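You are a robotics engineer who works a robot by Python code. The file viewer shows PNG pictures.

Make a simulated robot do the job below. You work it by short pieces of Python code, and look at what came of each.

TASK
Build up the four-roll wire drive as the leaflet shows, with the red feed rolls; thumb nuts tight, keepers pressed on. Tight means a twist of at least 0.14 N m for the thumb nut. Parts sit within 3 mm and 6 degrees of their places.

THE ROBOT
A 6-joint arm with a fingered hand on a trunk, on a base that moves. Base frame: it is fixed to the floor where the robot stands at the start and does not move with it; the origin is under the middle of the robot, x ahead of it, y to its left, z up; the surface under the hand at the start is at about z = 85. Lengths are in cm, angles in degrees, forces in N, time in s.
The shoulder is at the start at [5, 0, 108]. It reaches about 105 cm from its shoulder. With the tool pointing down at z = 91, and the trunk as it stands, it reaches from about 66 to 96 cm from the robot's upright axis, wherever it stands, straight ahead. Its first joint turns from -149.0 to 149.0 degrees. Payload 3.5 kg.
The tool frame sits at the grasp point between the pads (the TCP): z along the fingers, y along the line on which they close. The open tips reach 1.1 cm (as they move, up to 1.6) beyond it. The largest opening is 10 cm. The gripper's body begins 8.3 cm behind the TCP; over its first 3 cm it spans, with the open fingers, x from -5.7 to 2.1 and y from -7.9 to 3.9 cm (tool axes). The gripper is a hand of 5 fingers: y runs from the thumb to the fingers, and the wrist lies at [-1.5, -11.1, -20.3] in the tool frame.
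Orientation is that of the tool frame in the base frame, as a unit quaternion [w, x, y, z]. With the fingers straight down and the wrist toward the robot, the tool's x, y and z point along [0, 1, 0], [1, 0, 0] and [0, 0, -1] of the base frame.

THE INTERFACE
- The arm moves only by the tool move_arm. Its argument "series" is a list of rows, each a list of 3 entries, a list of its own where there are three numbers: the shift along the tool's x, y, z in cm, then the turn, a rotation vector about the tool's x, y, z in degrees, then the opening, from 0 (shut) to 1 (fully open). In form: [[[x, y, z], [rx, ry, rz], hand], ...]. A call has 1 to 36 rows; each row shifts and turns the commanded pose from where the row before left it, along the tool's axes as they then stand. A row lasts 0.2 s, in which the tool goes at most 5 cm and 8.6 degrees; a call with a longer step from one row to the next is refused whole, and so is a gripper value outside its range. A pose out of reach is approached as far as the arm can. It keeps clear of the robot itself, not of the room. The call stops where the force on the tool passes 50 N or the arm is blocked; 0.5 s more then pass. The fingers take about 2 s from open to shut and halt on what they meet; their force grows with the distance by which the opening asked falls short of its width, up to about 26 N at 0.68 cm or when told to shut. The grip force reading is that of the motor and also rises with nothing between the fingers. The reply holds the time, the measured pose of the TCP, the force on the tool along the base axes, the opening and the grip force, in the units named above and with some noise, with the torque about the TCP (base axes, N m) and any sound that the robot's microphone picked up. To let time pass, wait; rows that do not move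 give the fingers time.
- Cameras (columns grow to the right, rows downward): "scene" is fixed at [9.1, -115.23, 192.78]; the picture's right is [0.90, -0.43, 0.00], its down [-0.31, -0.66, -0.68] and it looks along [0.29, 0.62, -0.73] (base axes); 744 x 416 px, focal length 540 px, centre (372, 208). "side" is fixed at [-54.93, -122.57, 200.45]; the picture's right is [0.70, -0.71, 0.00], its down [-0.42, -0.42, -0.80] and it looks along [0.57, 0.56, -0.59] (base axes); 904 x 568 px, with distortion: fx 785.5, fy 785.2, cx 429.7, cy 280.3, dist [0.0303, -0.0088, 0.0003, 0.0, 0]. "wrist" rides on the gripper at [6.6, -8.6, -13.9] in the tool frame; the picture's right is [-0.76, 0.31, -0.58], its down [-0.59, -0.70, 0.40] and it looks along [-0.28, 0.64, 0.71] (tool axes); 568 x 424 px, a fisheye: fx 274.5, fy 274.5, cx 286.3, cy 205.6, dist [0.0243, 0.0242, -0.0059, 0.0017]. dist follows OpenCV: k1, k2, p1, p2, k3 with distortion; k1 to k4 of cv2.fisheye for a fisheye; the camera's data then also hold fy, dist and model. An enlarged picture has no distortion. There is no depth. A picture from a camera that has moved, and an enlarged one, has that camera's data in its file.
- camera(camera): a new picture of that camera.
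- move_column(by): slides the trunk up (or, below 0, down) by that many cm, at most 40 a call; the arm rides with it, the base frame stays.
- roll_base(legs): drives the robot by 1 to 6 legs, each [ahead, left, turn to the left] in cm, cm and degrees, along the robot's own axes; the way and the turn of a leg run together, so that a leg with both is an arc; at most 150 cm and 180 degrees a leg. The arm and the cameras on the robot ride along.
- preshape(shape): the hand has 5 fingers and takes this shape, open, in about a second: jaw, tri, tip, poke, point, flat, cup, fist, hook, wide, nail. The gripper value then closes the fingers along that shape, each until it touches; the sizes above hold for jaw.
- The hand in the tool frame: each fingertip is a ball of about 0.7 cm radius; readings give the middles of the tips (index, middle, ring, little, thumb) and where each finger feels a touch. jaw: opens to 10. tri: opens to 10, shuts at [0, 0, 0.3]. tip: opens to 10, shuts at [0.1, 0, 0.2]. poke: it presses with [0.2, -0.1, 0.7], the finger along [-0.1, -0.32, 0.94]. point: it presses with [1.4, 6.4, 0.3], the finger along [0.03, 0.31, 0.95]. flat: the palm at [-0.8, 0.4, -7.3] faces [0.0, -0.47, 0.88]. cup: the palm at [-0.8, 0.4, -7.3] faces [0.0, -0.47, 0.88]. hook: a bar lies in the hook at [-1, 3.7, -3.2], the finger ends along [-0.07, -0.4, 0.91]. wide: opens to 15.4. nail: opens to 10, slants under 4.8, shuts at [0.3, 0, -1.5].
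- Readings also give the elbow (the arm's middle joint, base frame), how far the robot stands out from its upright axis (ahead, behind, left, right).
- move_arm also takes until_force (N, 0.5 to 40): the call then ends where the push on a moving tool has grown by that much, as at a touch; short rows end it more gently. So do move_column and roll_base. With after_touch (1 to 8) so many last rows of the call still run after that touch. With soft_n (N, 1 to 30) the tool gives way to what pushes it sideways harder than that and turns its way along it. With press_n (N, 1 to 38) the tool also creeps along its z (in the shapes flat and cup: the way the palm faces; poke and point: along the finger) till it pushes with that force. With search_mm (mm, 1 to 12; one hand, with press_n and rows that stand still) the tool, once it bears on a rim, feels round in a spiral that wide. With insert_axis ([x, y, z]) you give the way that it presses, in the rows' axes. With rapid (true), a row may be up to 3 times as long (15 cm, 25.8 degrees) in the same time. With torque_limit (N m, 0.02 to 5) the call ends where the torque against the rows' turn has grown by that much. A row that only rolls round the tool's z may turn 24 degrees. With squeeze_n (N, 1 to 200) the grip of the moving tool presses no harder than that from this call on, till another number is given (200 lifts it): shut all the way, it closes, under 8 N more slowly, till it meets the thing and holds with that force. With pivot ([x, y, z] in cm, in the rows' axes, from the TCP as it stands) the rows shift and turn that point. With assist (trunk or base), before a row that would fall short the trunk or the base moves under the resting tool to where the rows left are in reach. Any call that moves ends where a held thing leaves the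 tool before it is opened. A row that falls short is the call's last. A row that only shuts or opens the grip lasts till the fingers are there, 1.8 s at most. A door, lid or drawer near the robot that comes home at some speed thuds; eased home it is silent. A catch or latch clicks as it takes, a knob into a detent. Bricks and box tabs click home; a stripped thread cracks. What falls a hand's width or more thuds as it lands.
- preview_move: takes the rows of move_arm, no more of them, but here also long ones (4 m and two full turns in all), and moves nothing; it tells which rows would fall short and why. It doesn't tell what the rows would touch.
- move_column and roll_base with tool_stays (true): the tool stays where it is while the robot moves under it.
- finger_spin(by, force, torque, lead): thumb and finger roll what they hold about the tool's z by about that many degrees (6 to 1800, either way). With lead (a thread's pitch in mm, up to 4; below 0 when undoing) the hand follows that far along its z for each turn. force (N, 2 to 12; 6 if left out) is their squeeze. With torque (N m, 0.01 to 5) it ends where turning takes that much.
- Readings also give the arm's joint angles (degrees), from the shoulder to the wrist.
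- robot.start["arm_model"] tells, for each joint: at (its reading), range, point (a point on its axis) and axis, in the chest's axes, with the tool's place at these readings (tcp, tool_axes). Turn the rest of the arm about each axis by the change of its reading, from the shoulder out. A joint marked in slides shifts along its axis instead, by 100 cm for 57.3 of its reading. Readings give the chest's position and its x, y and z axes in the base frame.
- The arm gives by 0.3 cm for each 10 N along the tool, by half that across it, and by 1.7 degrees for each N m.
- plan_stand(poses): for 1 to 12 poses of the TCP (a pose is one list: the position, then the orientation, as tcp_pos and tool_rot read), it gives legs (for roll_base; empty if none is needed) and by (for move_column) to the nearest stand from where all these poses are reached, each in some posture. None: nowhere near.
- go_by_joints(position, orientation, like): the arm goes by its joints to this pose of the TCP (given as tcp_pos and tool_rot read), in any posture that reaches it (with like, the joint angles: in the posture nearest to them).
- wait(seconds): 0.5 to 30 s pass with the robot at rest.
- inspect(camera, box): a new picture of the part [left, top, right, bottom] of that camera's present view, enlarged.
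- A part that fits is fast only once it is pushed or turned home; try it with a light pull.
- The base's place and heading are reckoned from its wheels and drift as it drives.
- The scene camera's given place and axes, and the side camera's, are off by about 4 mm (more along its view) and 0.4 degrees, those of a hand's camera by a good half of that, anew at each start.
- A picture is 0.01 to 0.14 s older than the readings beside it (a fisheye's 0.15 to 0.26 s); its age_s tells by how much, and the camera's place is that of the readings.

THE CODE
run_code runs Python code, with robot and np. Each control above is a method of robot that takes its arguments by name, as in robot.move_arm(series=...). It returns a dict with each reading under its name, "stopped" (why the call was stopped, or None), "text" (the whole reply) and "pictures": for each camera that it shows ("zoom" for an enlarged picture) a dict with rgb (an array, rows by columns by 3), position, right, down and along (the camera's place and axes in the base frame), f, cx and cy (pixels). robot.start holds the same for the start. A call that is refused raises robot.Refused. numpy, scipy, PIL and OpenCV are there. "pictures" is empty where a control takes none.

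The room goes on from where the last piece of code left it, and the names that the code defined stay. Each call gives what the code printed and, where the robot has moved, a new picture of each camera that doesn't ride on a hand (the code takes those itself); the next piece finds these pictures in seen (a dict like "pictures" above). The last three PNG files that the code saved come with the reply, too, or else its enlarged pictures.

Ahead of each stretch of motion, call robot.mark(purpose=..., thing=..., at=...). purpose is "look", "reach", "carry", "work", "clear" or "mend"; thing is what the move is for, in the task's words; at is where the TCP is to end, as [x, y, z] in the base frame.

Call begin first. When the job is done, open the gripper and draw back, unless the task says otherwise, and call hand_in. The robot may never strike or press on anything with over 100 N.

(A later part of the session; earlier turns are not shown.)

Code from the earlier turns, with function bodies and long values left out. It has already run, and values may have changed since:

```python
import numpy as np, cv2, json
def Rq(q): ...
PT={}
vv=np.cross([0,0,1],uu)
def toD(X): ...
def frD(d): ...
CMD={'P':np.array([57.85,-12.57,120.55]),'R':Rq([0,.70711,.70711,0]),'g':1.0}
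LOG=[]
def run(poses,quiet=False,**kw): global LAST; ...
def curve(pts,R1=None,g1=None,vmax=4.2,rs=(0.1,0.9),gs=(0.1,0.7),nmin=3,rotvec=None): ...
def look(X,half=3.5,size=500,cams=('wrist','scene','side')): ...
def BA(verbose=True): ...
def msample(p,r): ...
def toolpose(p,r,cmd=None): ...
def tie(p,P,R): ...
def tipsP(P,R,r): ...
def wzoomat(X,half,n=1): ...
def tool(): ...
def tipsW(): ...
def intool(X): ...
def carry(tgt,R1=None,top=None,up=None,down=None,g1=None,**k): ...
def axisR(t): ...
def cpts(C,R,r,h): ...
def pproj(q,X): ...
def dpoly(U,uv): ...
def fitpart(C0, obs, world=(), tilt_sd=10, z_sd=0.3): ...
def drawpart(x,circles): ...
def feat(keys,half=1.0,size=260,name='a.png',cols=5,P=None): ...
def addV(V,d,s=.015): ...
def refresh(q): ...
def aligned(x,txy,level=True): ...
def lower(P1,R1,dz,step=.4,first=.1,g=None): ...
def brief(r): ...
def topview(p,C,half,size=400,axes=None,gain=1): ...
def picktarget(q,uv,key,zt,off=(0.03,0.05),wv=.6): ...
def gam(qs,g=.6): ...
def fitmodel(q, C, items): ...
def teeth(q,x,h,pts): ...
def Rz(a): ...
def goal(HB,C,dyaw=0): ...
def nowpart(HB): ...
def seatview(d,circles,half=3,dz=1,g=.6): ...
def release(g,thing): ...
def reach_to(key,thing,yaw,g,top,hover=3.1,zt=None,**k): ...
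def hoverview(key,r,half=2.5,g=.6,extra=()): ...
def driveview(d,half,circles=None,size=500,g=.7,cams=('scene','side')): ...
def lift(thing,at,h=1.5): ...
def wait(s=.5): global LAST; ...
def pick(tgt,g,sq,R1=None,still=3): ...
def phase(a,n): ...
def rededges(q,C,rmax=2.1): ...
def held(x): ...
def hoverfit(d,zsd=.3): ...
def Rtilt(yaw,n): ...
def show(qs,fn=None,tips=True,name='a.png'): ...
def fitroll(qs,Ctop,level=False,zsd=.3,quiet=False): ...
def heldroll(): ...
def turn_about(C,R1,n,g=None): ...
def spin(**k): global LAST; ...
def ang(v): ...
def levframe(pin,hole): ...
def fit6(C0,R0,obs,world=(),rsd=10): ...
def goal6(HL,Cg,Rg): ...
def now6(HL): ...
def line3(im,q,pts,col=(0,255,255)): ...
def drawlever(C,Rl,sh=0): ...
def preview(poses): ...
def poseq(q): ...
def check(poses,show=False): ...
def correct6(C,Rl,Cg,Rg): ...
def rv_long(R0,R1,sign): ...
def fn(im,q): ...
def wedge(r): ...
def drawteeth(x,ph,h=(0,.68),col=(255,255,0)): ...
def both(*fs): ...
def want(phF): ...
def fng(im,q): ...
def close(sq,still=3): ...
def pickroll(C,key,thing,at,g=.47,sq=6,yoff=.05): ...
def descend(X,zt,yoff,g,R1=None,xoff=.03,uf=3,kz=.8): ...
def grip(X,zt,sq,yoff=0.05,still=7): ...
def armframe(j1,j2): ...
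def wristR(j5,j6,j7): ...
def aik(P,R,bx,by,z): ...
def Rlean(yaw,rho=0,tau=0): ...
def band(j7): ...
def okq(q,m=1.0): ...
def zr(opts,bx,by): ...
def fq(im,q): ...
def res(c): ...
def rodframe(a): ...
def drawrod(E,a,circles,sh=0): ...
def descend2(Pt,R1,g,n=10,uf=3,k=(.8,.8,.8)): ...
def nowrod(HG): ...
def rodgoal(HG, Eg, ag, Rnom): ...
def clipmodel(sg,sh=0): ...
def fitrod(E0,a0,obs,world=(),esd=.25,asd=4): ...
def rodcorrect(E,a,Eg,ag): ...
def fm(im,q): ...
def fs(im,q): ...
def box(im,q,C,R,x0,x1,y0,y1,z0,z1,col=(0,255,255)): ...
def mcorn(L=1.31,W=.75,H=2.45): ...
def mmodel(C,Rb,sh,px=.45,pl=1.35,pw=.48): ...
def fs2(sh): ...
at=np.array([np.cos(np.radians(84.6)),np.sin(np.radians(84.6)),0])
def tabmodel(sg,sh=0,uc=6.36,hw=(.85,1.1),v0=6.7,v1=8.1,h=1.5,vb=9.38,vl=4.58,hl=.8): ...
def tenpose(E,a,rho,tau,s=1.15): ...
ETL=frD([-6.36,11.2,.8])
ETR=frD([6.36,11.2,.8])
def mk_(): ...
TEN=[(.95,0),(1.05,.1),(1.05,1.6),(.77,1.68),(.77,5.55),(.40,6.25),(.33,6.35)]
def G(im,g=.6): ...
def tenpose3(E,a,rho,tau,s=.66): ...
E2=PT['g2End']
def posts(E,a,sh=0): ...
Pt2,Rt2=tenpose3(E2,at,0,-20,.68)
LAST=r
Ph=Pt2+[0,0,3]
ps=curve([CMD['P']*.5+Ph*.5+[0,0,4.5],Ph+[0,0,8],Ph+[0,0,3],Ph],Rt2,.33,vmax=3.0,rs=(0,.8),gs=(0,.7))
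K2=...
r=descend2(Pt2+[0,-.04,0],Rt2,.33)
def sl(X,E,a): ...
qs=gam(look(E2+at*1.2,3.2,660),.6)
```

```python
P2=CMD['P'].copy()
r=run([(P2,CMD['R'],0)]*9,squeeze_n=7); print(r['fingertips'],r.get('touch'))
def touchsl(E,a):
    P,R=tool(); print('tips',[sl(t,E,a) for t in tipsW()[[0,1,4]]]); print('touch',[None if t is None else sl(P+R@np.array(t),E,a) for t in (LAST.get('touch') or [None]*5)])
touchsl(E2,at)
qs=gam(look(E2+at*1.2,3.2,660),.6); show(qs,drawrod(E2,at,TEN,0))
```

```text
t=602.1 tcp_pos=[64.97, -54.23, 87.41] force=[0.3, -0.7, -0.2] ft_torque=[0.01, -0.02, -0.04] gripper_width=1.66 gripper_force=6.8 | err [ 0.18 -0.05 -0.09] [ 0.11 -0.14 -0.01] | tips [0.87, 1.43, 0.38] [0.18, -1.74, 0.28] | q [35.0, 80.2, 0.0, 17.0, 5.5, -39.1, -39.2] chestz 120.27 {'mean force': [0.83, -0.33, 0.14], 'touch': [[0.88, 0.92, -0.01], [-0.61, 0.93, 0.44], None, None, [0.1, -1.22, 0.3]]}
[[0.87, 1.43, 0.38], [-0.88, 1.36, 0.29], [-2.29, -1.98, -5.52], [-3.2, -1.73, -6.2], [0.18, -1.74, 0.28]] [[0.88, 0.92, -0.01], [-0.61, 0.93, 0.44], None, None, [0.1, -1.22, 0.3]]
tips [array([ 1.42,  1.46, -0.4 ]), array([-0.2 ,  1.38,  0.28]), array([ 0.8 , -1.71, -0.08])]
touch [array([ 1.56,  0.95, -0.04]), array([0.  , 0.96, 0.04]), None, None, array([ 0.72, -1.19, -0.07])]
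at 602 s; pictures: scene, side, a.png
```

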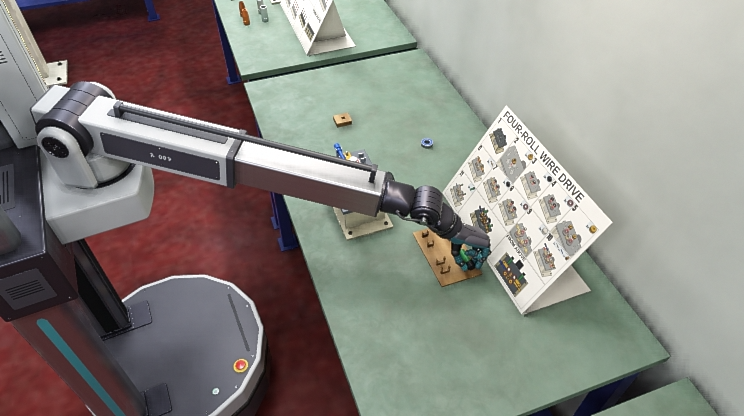

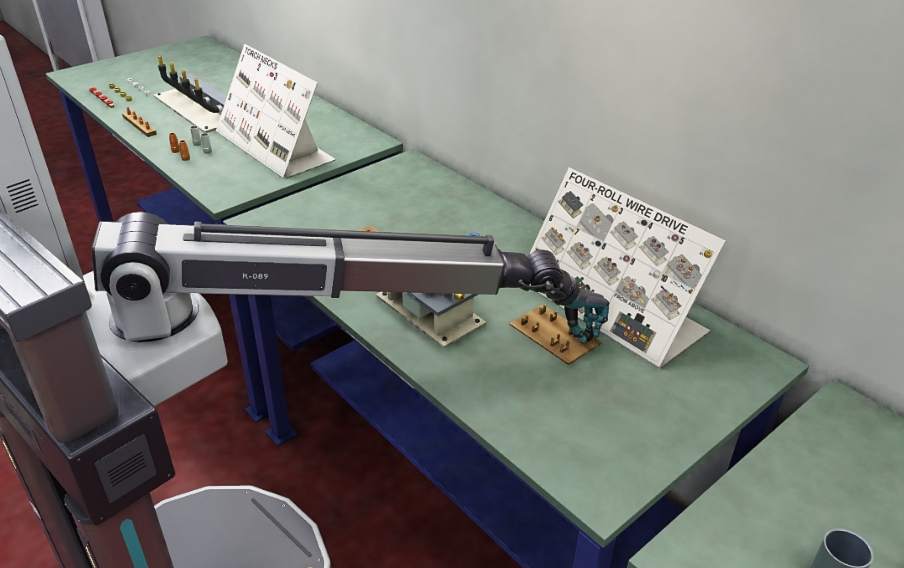

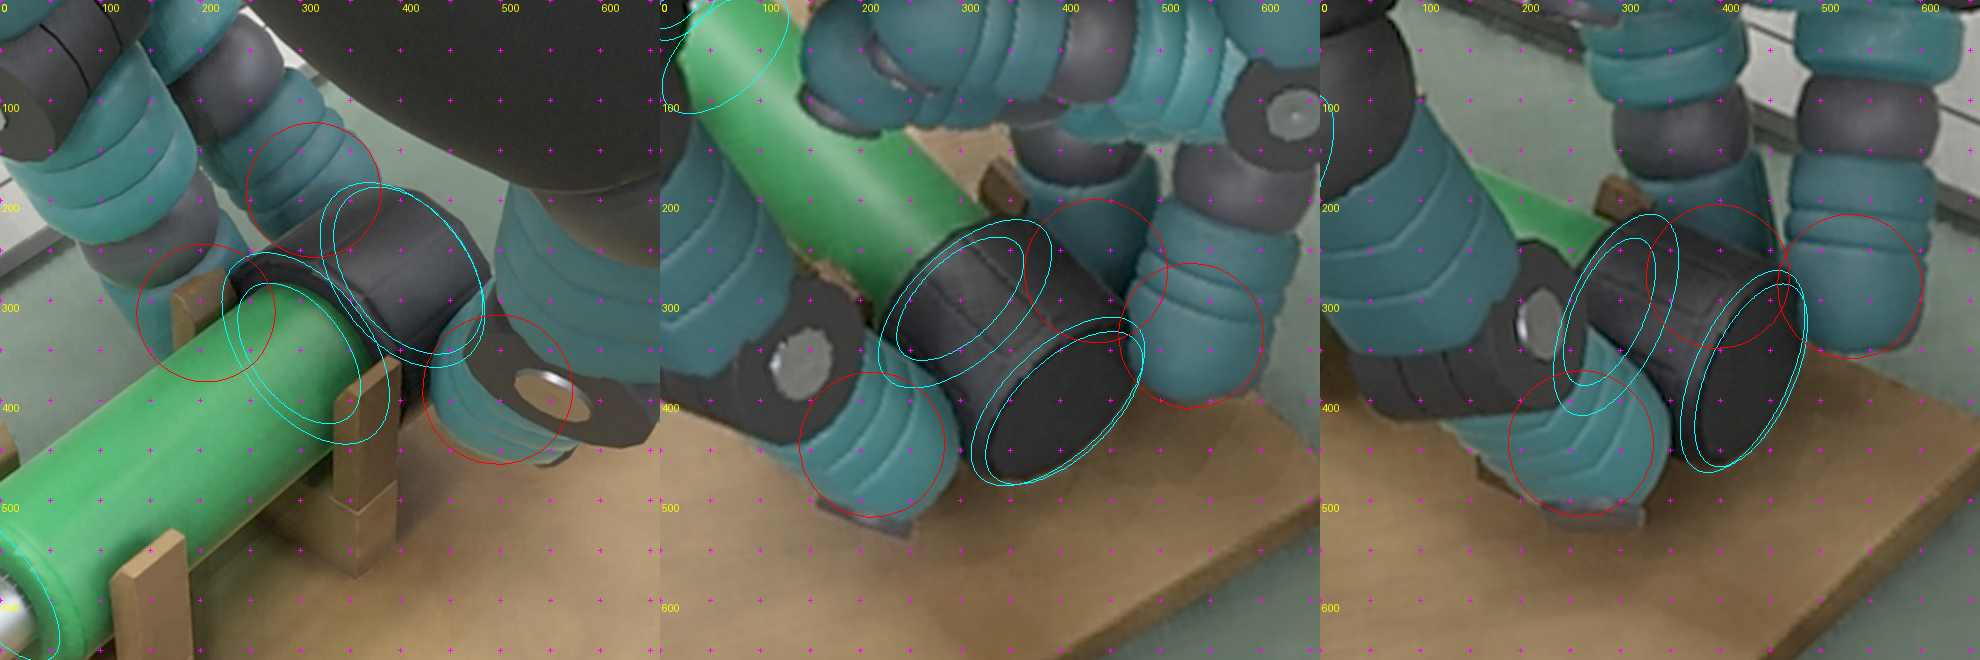

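```python
P,R=tool(); HG=(R.T@(E2-P),R.T@at); print(HG)
Pg,Rg_=rodgoal(HG,ETR,-vv,Rlean(ang(-vv)-90,0,-20)); print(Pg)
robot.mark(purpose='carry',thing='tension unit',at=[float(v) for v in np.round(Pg,1)])
P=CMD['P'].copy();R=CMD['R']
r=run([(P+[x,0,z],R,0) for x,z in ((.0,.1),(.0,.3),(.0,.6),(.0,.95),(.0,1.3),(0,1.55),(0,1.7))]+[(P+[0,0,1.7],R,0)]*3); print(r['fingertips'],r.get('touch'))
E,a=nowrod(HG); touchsl(E,a)
QG=gam(look(E+a*3.0,4.3,660),.6); show(QG,drawrod(E,a,TEN,np.zeros(3)),tips=False)
```

```text
(array([-0.6 , -0.03,  0.48]), array([ 0.94, -0.  , -0.34]))
[ 55.82 -27.67  94.97]
t=604.2 tcp_pos=[64.69, -54.33, 89.23] force=[0.8, 0.8, 0.2] ft_torque=[0.02, 0.03, -0.01] gripper_width=1.63 gripper_force=6.6 | err [-0.1  -0.15  0.03] [ 0.11 -0.14 -0.01] | tips [0.89, 1.21, 0.39] [0.05, -1.83, 0.37] | q [35.1, 81.4, 0.0, 16.8, 5.5, -40.4, -39.3] chestz 120.27 {'mean force': [0.05, 0.33, -0.55], 'touch': [[0.87, 0.94, 0.13], [-0.53, 0.82, 0.38], None, None, [0.2, -1.19, 0.33]]}
[[0.89, 1.21, 0.39], [-0.88, 1.36, 0.29], [-2.29, -1.98, -5.52], [-3.2, -1.73, -6.2], [0.05, -1.83, 0.37]] [[0.87, 0.94, 0.13], [-0.53, 0.82, 0.38], None, None, [0.2, -1.19, 0.33]]
tips [array([ 1.43,  1.24, -0.42]), array([-0.2 ,  1.39,  0.28]), array([ 0.65, -1.8 , -0.12])]
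touch [array([ 1.5 ,  0.97, -0.17]), array([0.1 , 0.85, 0.07]), None, None, array([ 0.8 , -1.16, -0.13])]
at 604 s; pictures: scene, side, a.png
```

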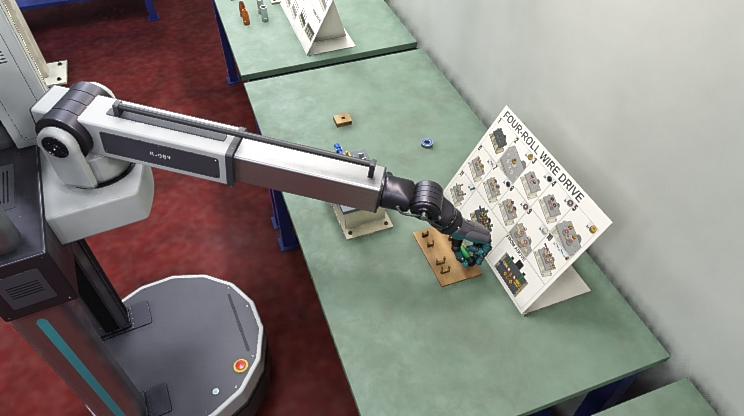

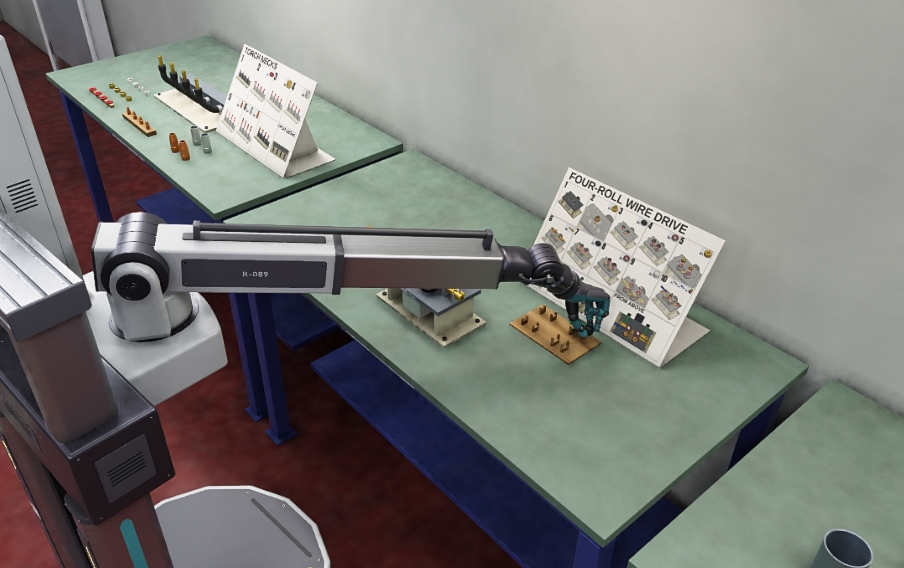

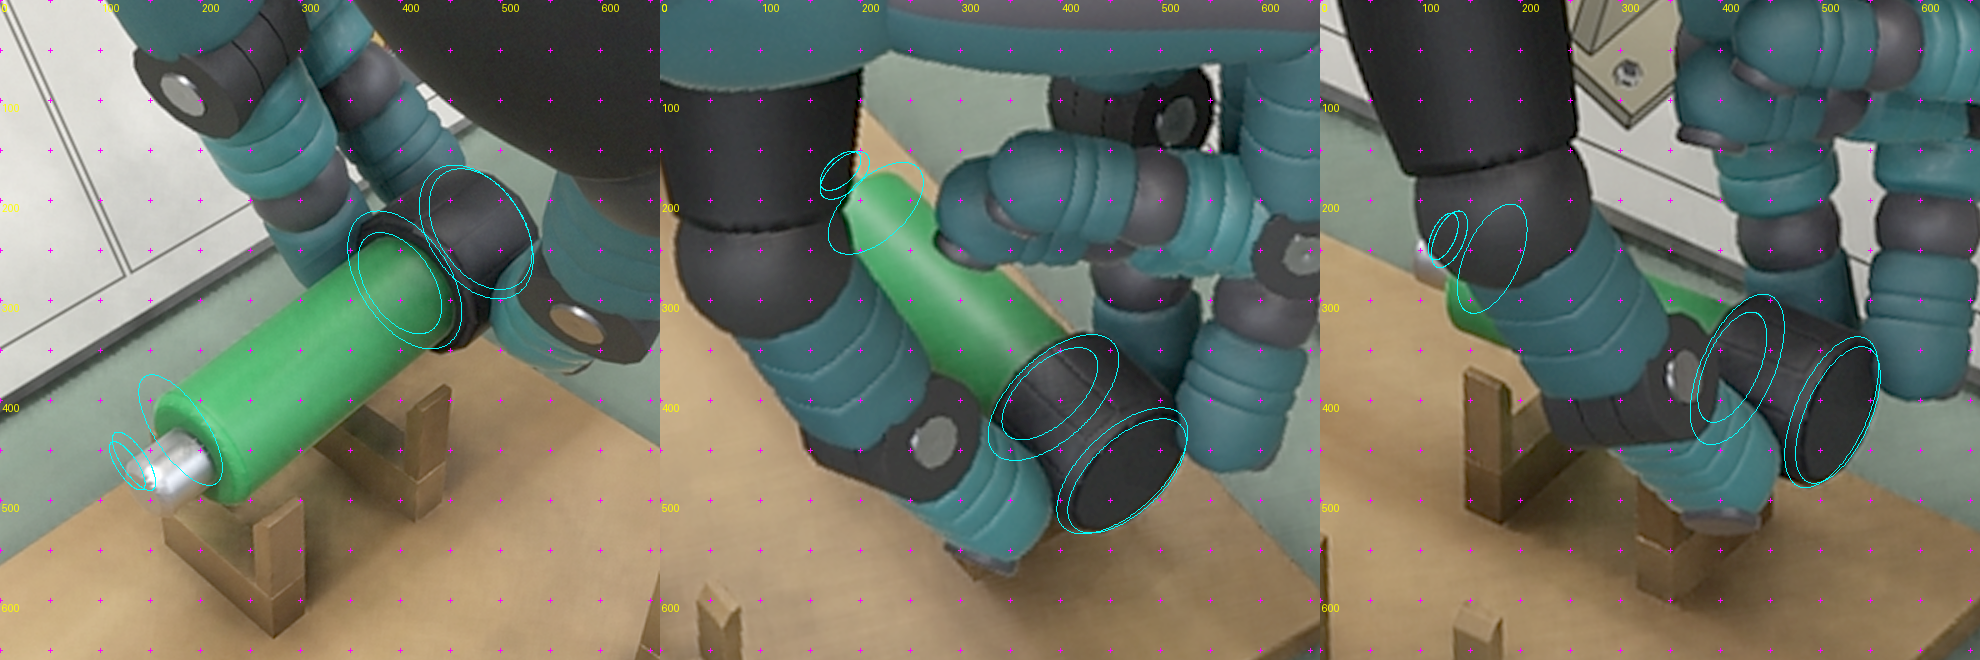

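```python
obs=[(QG[0],0,6.35,[(147,487)]),(QG[1],0,0,[(467,474)]),(QG[2],0,0,[(515,414)]),
     (QG[0],.77,1.68,[(375,243),(400,239),(428,265),(446,300),(446,325)]),(QG[0],.77,5.55,[(158,405),(178,391),(236,503)]),(QG[2],.4,6.25,[(95,255),(97,275)]),(QG[2],.77,5.55,[(127,295),(133,322)]),
     (QG[1],.77,5.55,[(200,183),(228,172)]),(QG[0],1.05,.1,[(465,168),(500,178),(525,205)])]
E1,a1,sh=fitrod(E,a,obs); print(ang(a1),np.degrees(np.arcsin(a1[2])))
P,R=tool(); HG=(R.T@(E1-P),R.T@a1); print(HG); HSH=R.T@sh
r=wait(2.0); E,a=nowrod(HG); touchsl(E,a)
QG=gam(look(E+a*3.0,4.3,660),.6); show(QG,drawrod(E,a,TEN,sh),tips=False)
```

```text
end [32.66 21.83 -4.98] axis [-1.   -0.05 -0.01] wshift [ 0.08  0.01 -0.02] sd [0.05 0.03 0.06 0.49 0.59] rms 1.24
87.54128757593463 -0.6728328682953236
(array([-0.58, -0.02,  0.46]), array([ 0.94, -0.05, -0.33]))
t=606.2 tcp_pos=[64.69, -54.33, 89.23] force=[-0.5, 0.8, -0.9] ft_torque=[-0.03, 0.01, 0.01] gripper_width=1.63 gripper_force=6.7 | err [-0.1  -0.15  0.03] [ 0.11 -0.14 -0.01] | tips [0.89, 1.21, 0.39] [0.05, -1.83, 0.37] | q [35.1, 81.4, 0.0, 16.8, 5.5, -40.4, -39.3] chestz 120.27 {'mean force': [-0.16, -0.09, -0.31], 'touch': [[0.95, 0.91, 0.09], [-0.42, 0.93, 0.38], None, None, [0.15, -1.18, 0.32]]}
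tips [array([ 1.35,  1.3 , -0.41]), array([-0.3 ,  1.37,  0.26]), array([ 0.71, -1.77, -0.12])]
touch [array([ 1.52,  1.01, -0.15]), array([0.13, 0.96, 0.03]), None, None, array([ 0.79, -1.12, -0.1 ])]
at 606 s; pictures: scene, side, a.png
```

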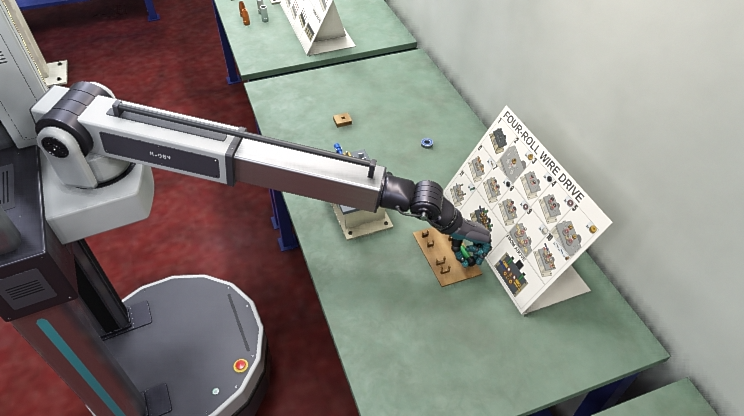

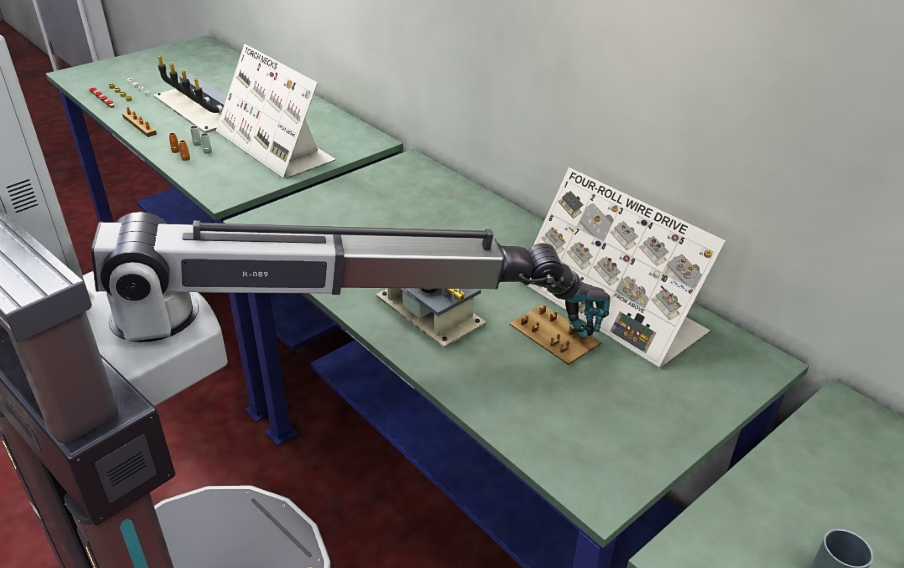

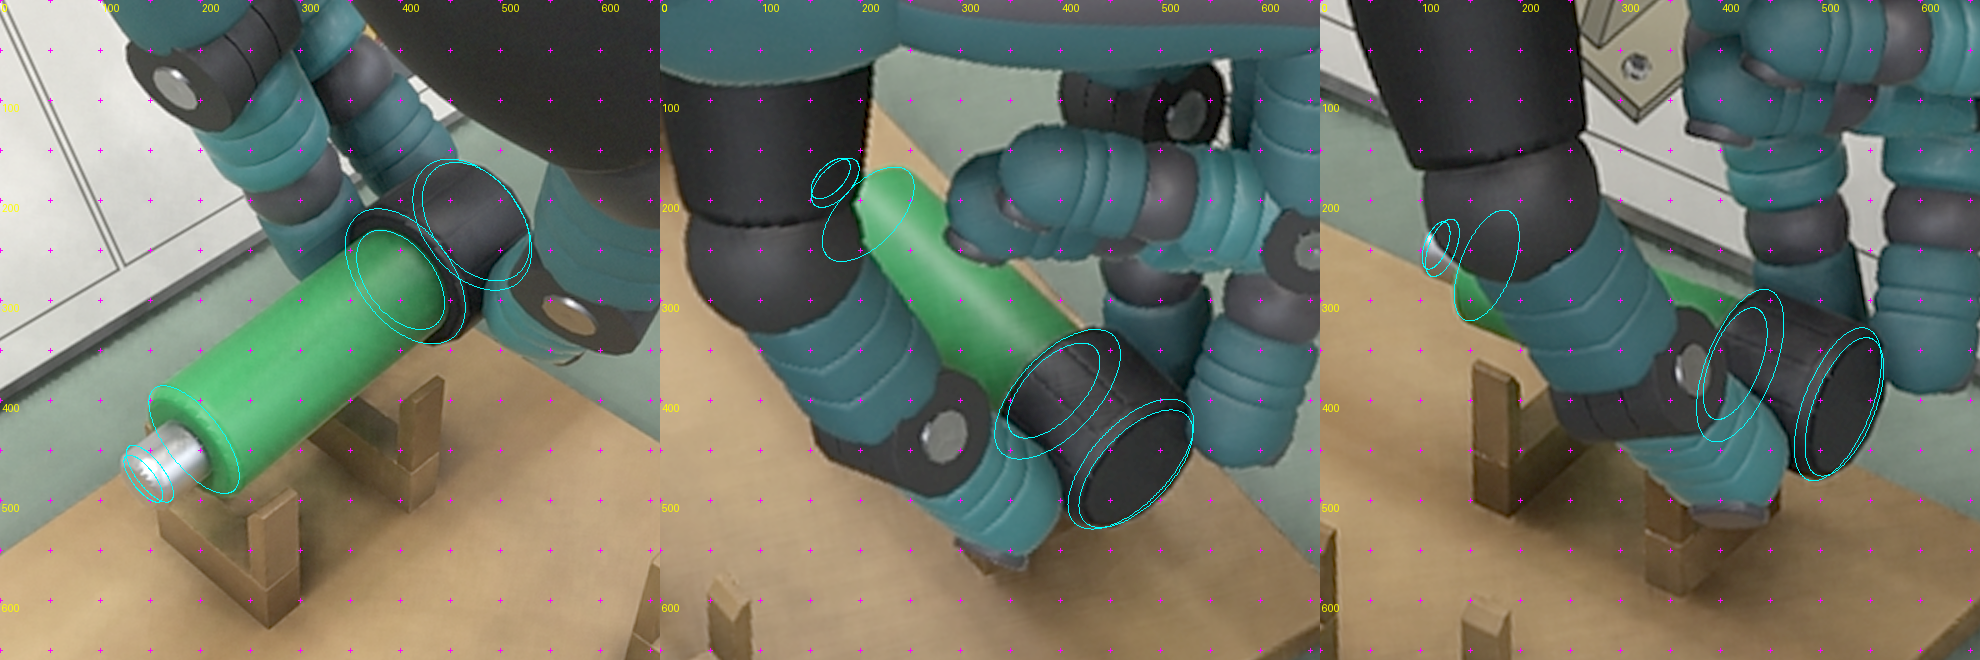

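```python
EhR=frD([6.36,11.27,.8+2.0])
PgR,RgR=rodgoal(HG,EhR,-vv,Rlean(ang(-vv)-90-3,0,-20)); print(PgR, aik(PgR-[0,0,2.1],RgR,-12.96,-3.64,120.3))
Pmid=np.array([58.0,-38.0,92.5])
ps=curve([CMD['P']+[0,0,1.5],[62.5,-49,91.3],[59,-41,91.6],Pmid],RgR,vmax=1.4,rs=(.08,1.0)); print(len(ps))
for p,R_,g in ps: q=aik(p,R_,-12.96,-3.64,120.3); print(p.round(1), toD(p+R_@(HG[0]+HG[1]*6.35)).round(1), q.round(0),okq(q))
ok=check(ps); print(ok)
```

```text
[ 55.93 -27.65  96.97] [  30.98   85.05   66.79   41.16  -85.72 -122.7 ]
18
[ 64.8 -54.2  89.3] [26.2 21.5 -4.9] [ 35.  82.  77.   6. -40. -40.] True
[ 64.7 -54.   89.8] [26.1 21.4 -4.5] [ 35.  82.  77.   6. -41. -40.] True
[ 64.5 -53.5  90.3] [25.6 20.9 -4. ] [ 36.  82.  76.   9. -41. -44.] True
[ 64.1 -52.6  90.6] [24.9 19.9 -3.6] [ 36.  82.  76.  14. -43. -52.] True
[ 63.6 -51.4  90.9] [23.9 18.7 -3.3] [ 36.  82.  75.  20. -45. -61.] True
[ 63.  -50.2  91.1] [22.9 17.4 -3.2] [ 37.  83.  74.  25. -47. -70.] True
[ 62.5 -48.9  91.2] [22.  16.2 -3. ] [ 37.  83.  74.  29. -51. -77.] True
[ 61.9 -47.7  91.3] [21.1 15.1 -3. ] [ 38.  83.  73.  32. -54. -84.] True
[ 61.4 -46.4  91.3] [20.3 13.9 -2.9] [ 38.  83.  73.  35. -58. -91.] True
[ 60.8 -45.2  91.4] [19.6 12.9 -2.8] [ 38.  83.  73.  37. -61. -97.] True
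[ 60.3 -44.   91.5] [18.9 11.8 -2.7] [  38.   83.   73.   39.  -65. -102.] True
[ 59.8 -42.7  91.6] [18.2 10.9 -2.5] [  38.   83.   73.   40.  -69. -107.] True
[ 59.3 -41.4  91.8] [17.5 10.  -2.4] [  38.   83.   73.   41.  -73. -112.] True
[ 58.8 -40.2  92. ] [16.9  9.2 -2.2] [  38.   83.   73.   41.  -77. -116.] True
[ 58.4 -39.2  92.2] [16.6  8.6 -2. ] [  38.   83.   73.   41.  -82. -121.] True
[ 58.2 -38.6  92.3] [16.5  8.2 -1.8] [  37.   84.   74.   41.  -85. -125.] True
[ 58.  -38.1  92.5] [16.5  8.  -1.7] [  37.   84.   74.   41.  -88. -127.] True
[ 58.  -38.   92.5] [16.5  7.9 -1.7] [  37.   84.   75.   41.  -89. -128.] True
True
at 606 s; pictures: scene, side
```

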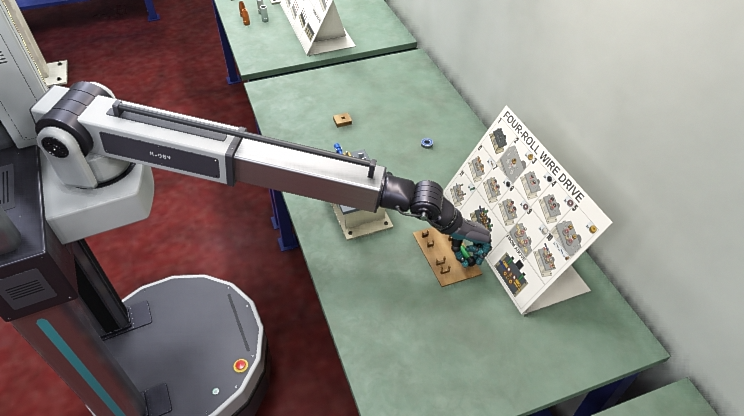

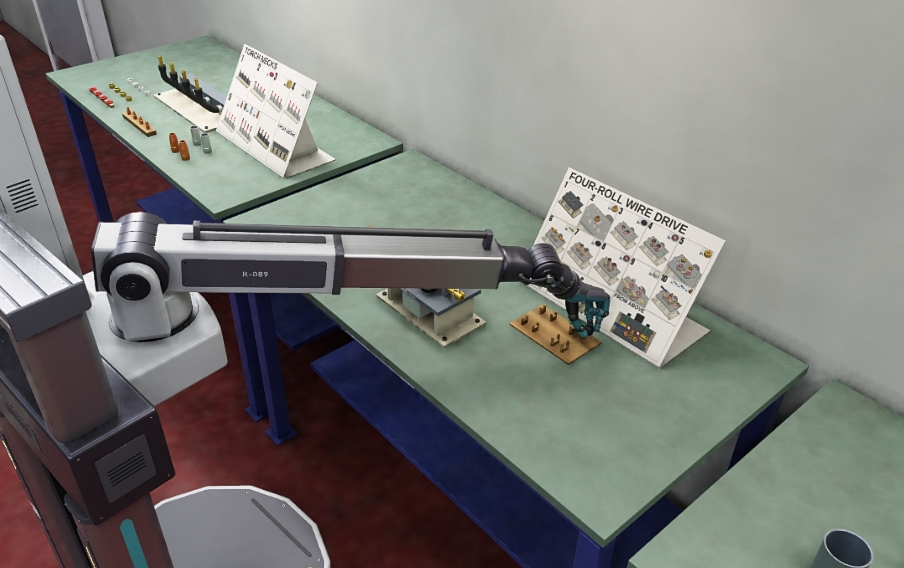

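```python
r=run(ps); print(r['fingertips'],r.get('touch'))
E,a=nowrod(HG); touchsl(E,a); sh=tool()[1]@HSH
QG=gam(look(E+a*3.0,4.3,660),.6); show(QG,drawrod(E,a,TEN,sh),tips=False)
```

```text
t=610.1 tcp_pos=[58.08, -37.99, 92.38] force=[1.0, 0.1, -0.6] ft_torque=[0.01, 0.02, 0.0] gripper_width=1.59 gripper_force=4.7 | err [ 0.08  0.01 -0.12] [-0.21 -0.09  0.06] | tips [0.89, 1.21, 0.39] [0.05, -1.83, 0.37] | q [36.7, 83.7, 0.0, 15.4, 40.8, -88.3, -128.1] chestz 120.26 {'touch': [[0.78, 0.92, 0.09], [-0.49, 0.9, 0.43], None, None, [0.09, -1.25, 0.28]]}
[[0.89, 1.21, 0.39], [-0.84, 1.39, 0.43], [-2.29, -1.92, -5.4], [-3.26, -1.73, -6.13], [0.05, -1.83, 0.37]] [[0.78, 0.92, 0.09], [-0.49, 0.9, 0.43], None, None, [0.09, -1.25, 0.28]]
tips [array([ 1.35,  1.3 , -0.42]), array([-0.31,  1.4 ,  0.11]), array([ 0.71, -1.77, -0.11])]
touch [array([ 1.35,  1.01, -0.1 ]), array([ 0.05,  0.93, -0.  ]), None, None, array([ 0.75, -1.19, -0.04])]
at 610 s; pictures: scene, side, a.png
```

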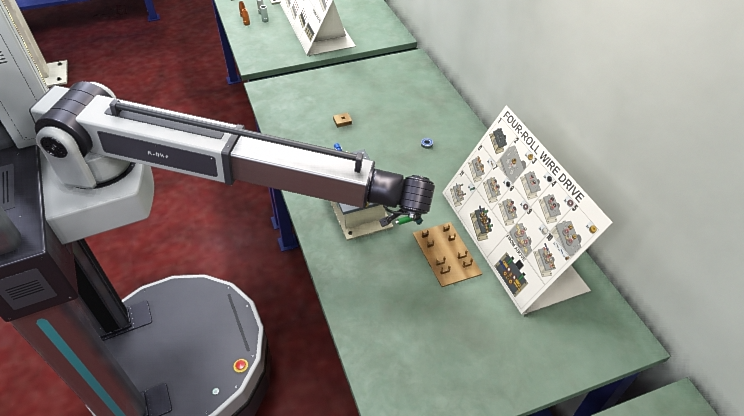

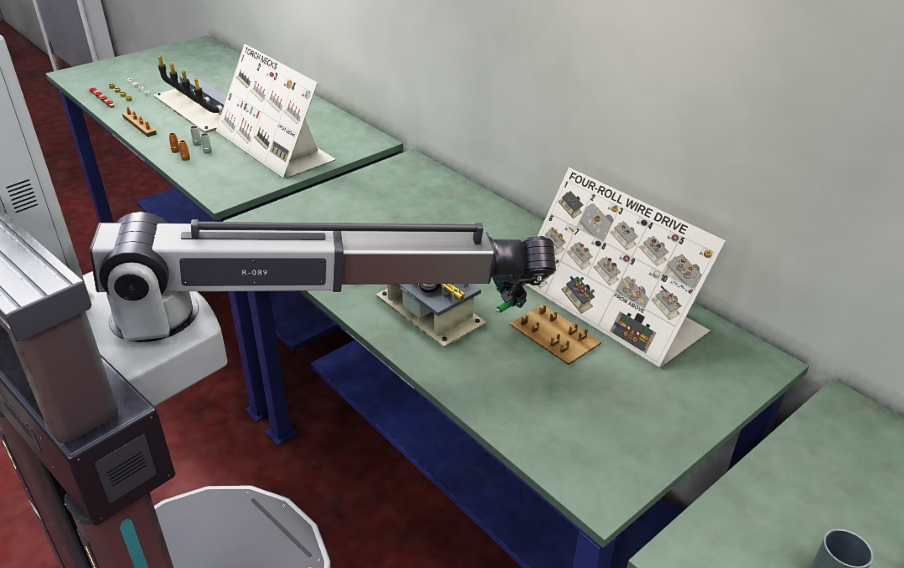

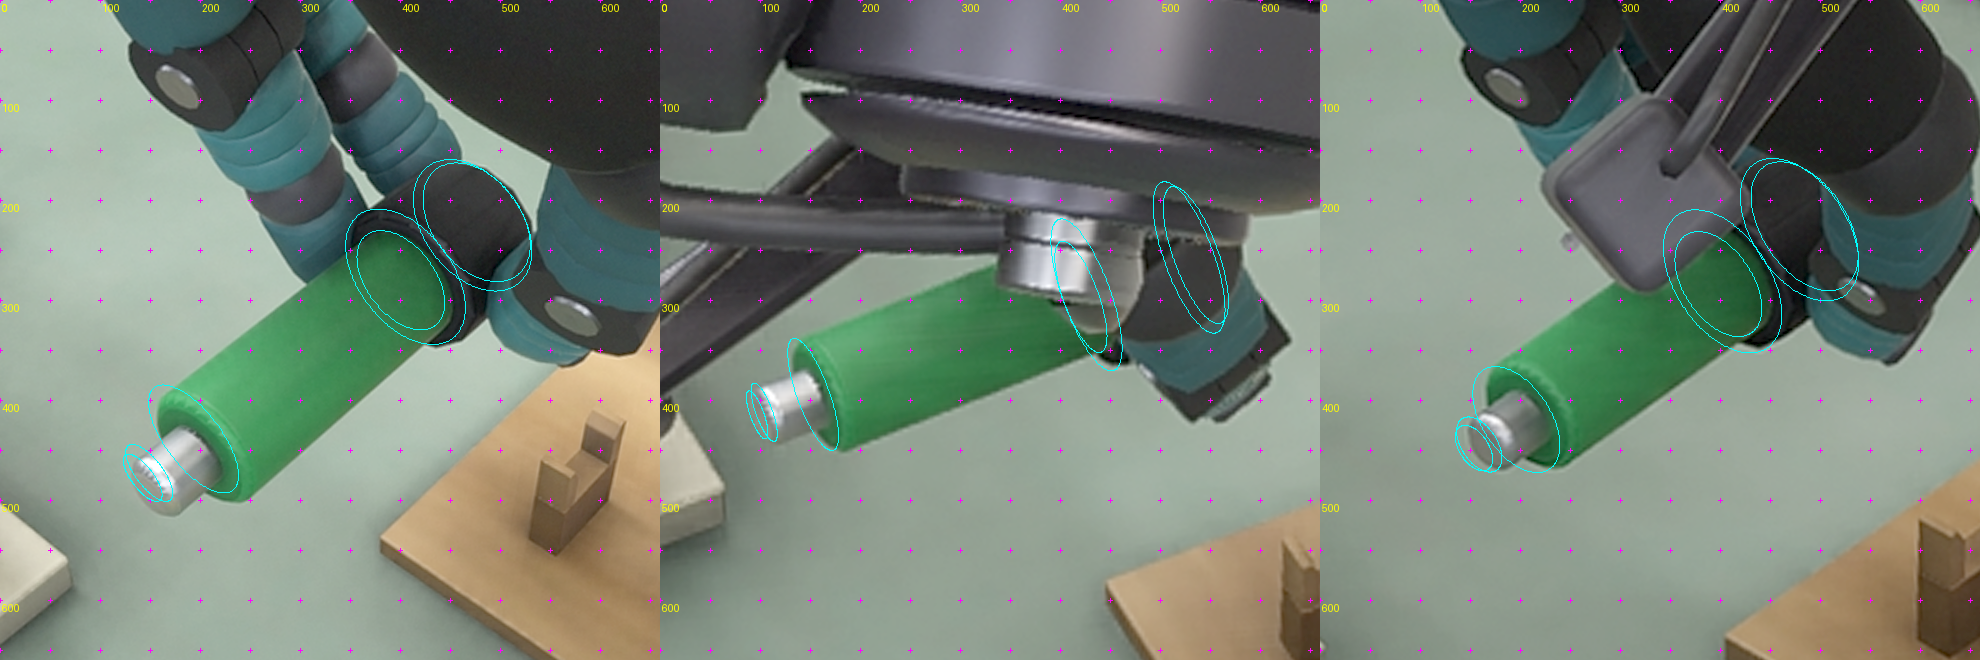

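```python
r=wait(1.0); print(r['fingertips'])
E,a=nowrod(HG); touchsl(E,a); sh=tool()[1]@HSH
QG=gam(look(E+a*3.0,4.3,660),.6); show(QG,drawrod(E,a,TEN,sh),tips=False)
```

```text
t=611.1 tcp_pos=[58.09, -38.01, 92.37] force=[-0.2, 0.4, 0.2] ft_torque=[-0.01, -0.05, -0.03] gripper_width=1.57 gripper_force=4.6 | err [ 0.09 -0.01 -0.13] [-0.21 -0.09  0.06] | tips [0.89, 1.21, 0.39] [0.05, -1.83, 0.37] | q [36.7, 83.7, 0.0, 15.4, 40.8, -88.3, -128.0] chestz 120.27 {'mean force': [0.12, 0.17, -0.27], 'touch': [[0.84, 0.9, 0.08], [-0.53, 0.89, 0.41], None, None, [0.07, -1.15, 0.3]]}
[[0.89, 1.21, 0.39], [-0.84, 1.39, 0.43], [-2.32, -1.84, -5.38], [-3.26, -1.73, -6.13], [0.05, -1.83, 0.37]]
tips [array([ 1.35,  1.3 , -0.42]), array([-0.31,  1.4 ,  0.11]), array([ 0.71, -1.77, -0.11])]
touch [array([ 1.42,  1.  , -0.11]), array([0.02, 0.92, 0.03]), None, None, array([ 0.72, -1.09, -0.06])]
at 611 s; pictures: scene, side, a.png
```

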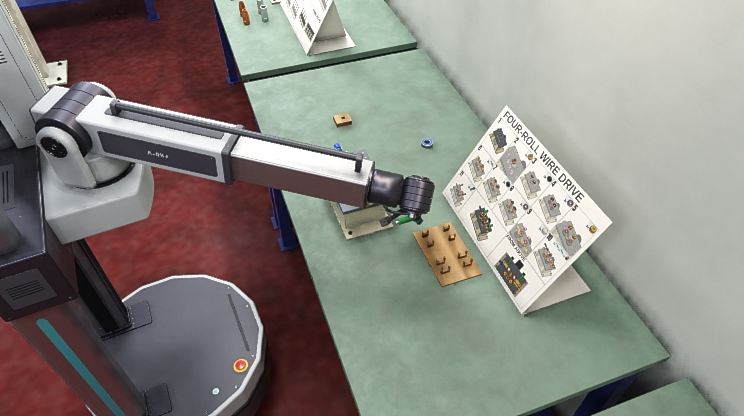

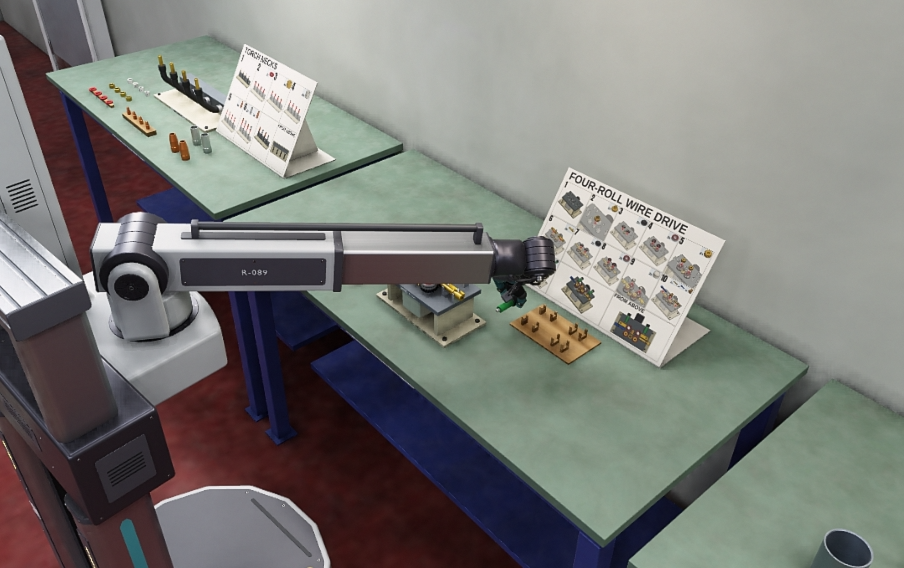

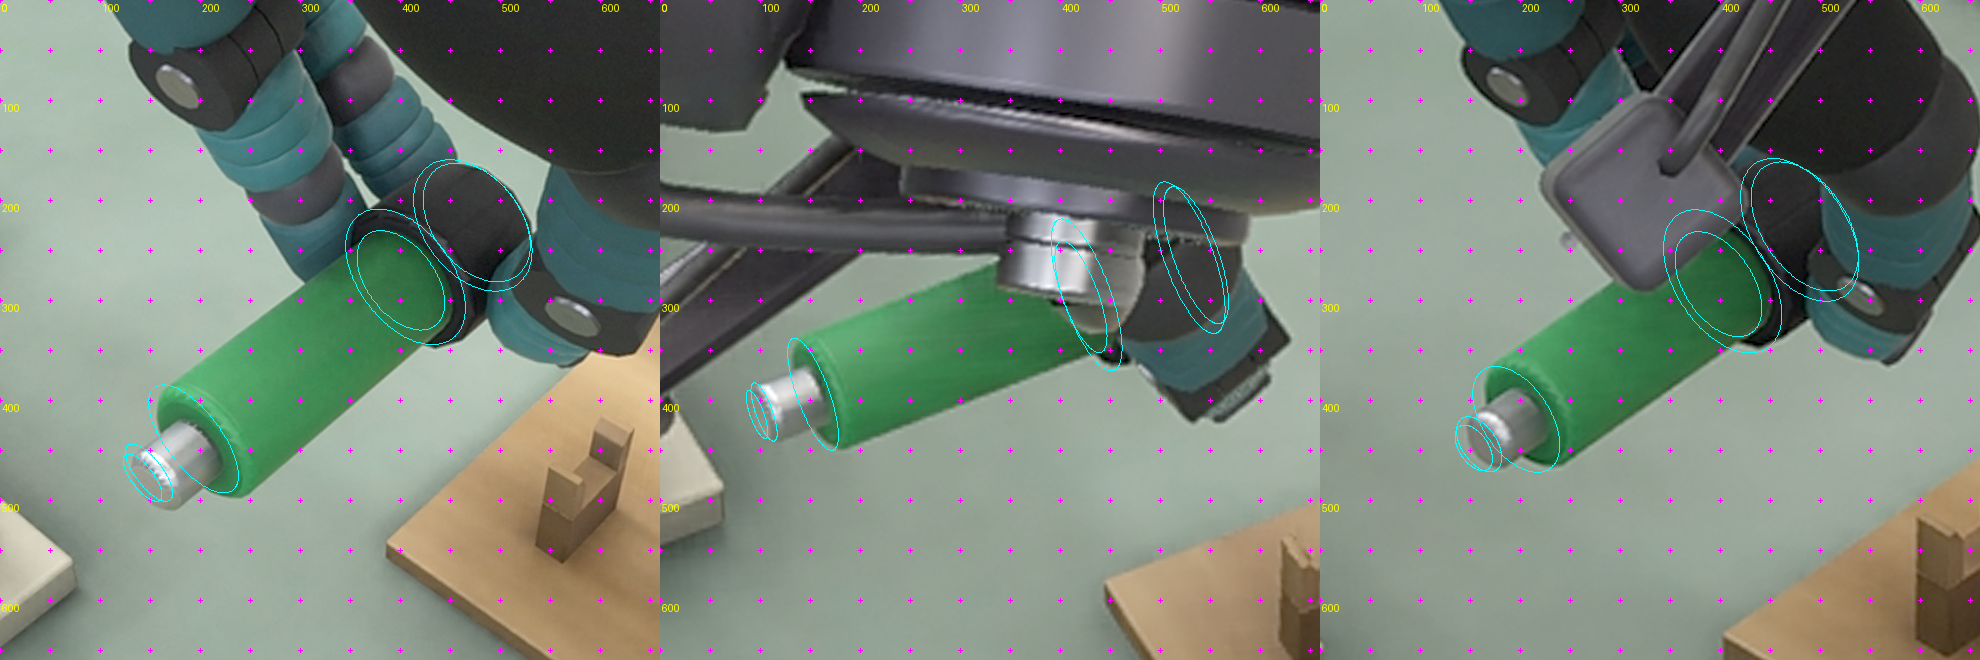

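```python
P2=CMD['P'].copy()
r=run([(P2,CMD['R'],0)]*4,squeeze_n=7.2); print(r['fingertips'],r.get('touch'))
E,a=nowrod(HG); touchsl(E,a); sh=tool()[1]@HSH
QG=gam(look(E+a*3.0,4.3,660),.6); show(QG,drawrod(E,a,TEN,sh),tips=False)
```

```text
t=612.0 tcp_pos=[58.09, -38.01, 92.37] force=[-0.2, 0.3, -0.8] ft_torque=[-0.01, -0.01, 0.0] gripper_width=1.57 gripper_force=4.7 | err [ 0.09 -0.01 -0.13] [-0.21 -0.09  0.06] | tips [0.89, 1.21, 0.39] [0.05, -1.83, 0.37] | q [36.7, 83.7, 0.0, 15.4, 40.8, -88.3, -128.0] chestz 120.27 {'mean force': [0.18, 0.01, -0.55], 'touch': [[0.83, 0.83, 0.11], [-0.61, 0.79, 0.41], None, None, [0.1, -1.18, 0.33]]}
[[0.89, 1.21, 0.39], [-0.96, 1.36, 0.43], [-2.32, -1.84, -5.38], [-3.26, -1.73, -6.13], [0.05, -1.83, 0.37]] [[0.83, 0.83, 0.11], [-0.61, 0.79, 0.41], None, None, [0.1, -1.18, 0.33]]
tips [array([ 1.35,  1.3 , -0.42]), array([-0.42,  1.36,  0.15]), array([ 0.71, -1.77, -0.11])]
touch [array([ 1.4 ,  0.92, -0.13]), array([-0.06,  0.81,  0.06]), None, None, array([ 0.74, -1.12, -0.09])]
at 612 s; pictures: scene, side, a.png
```

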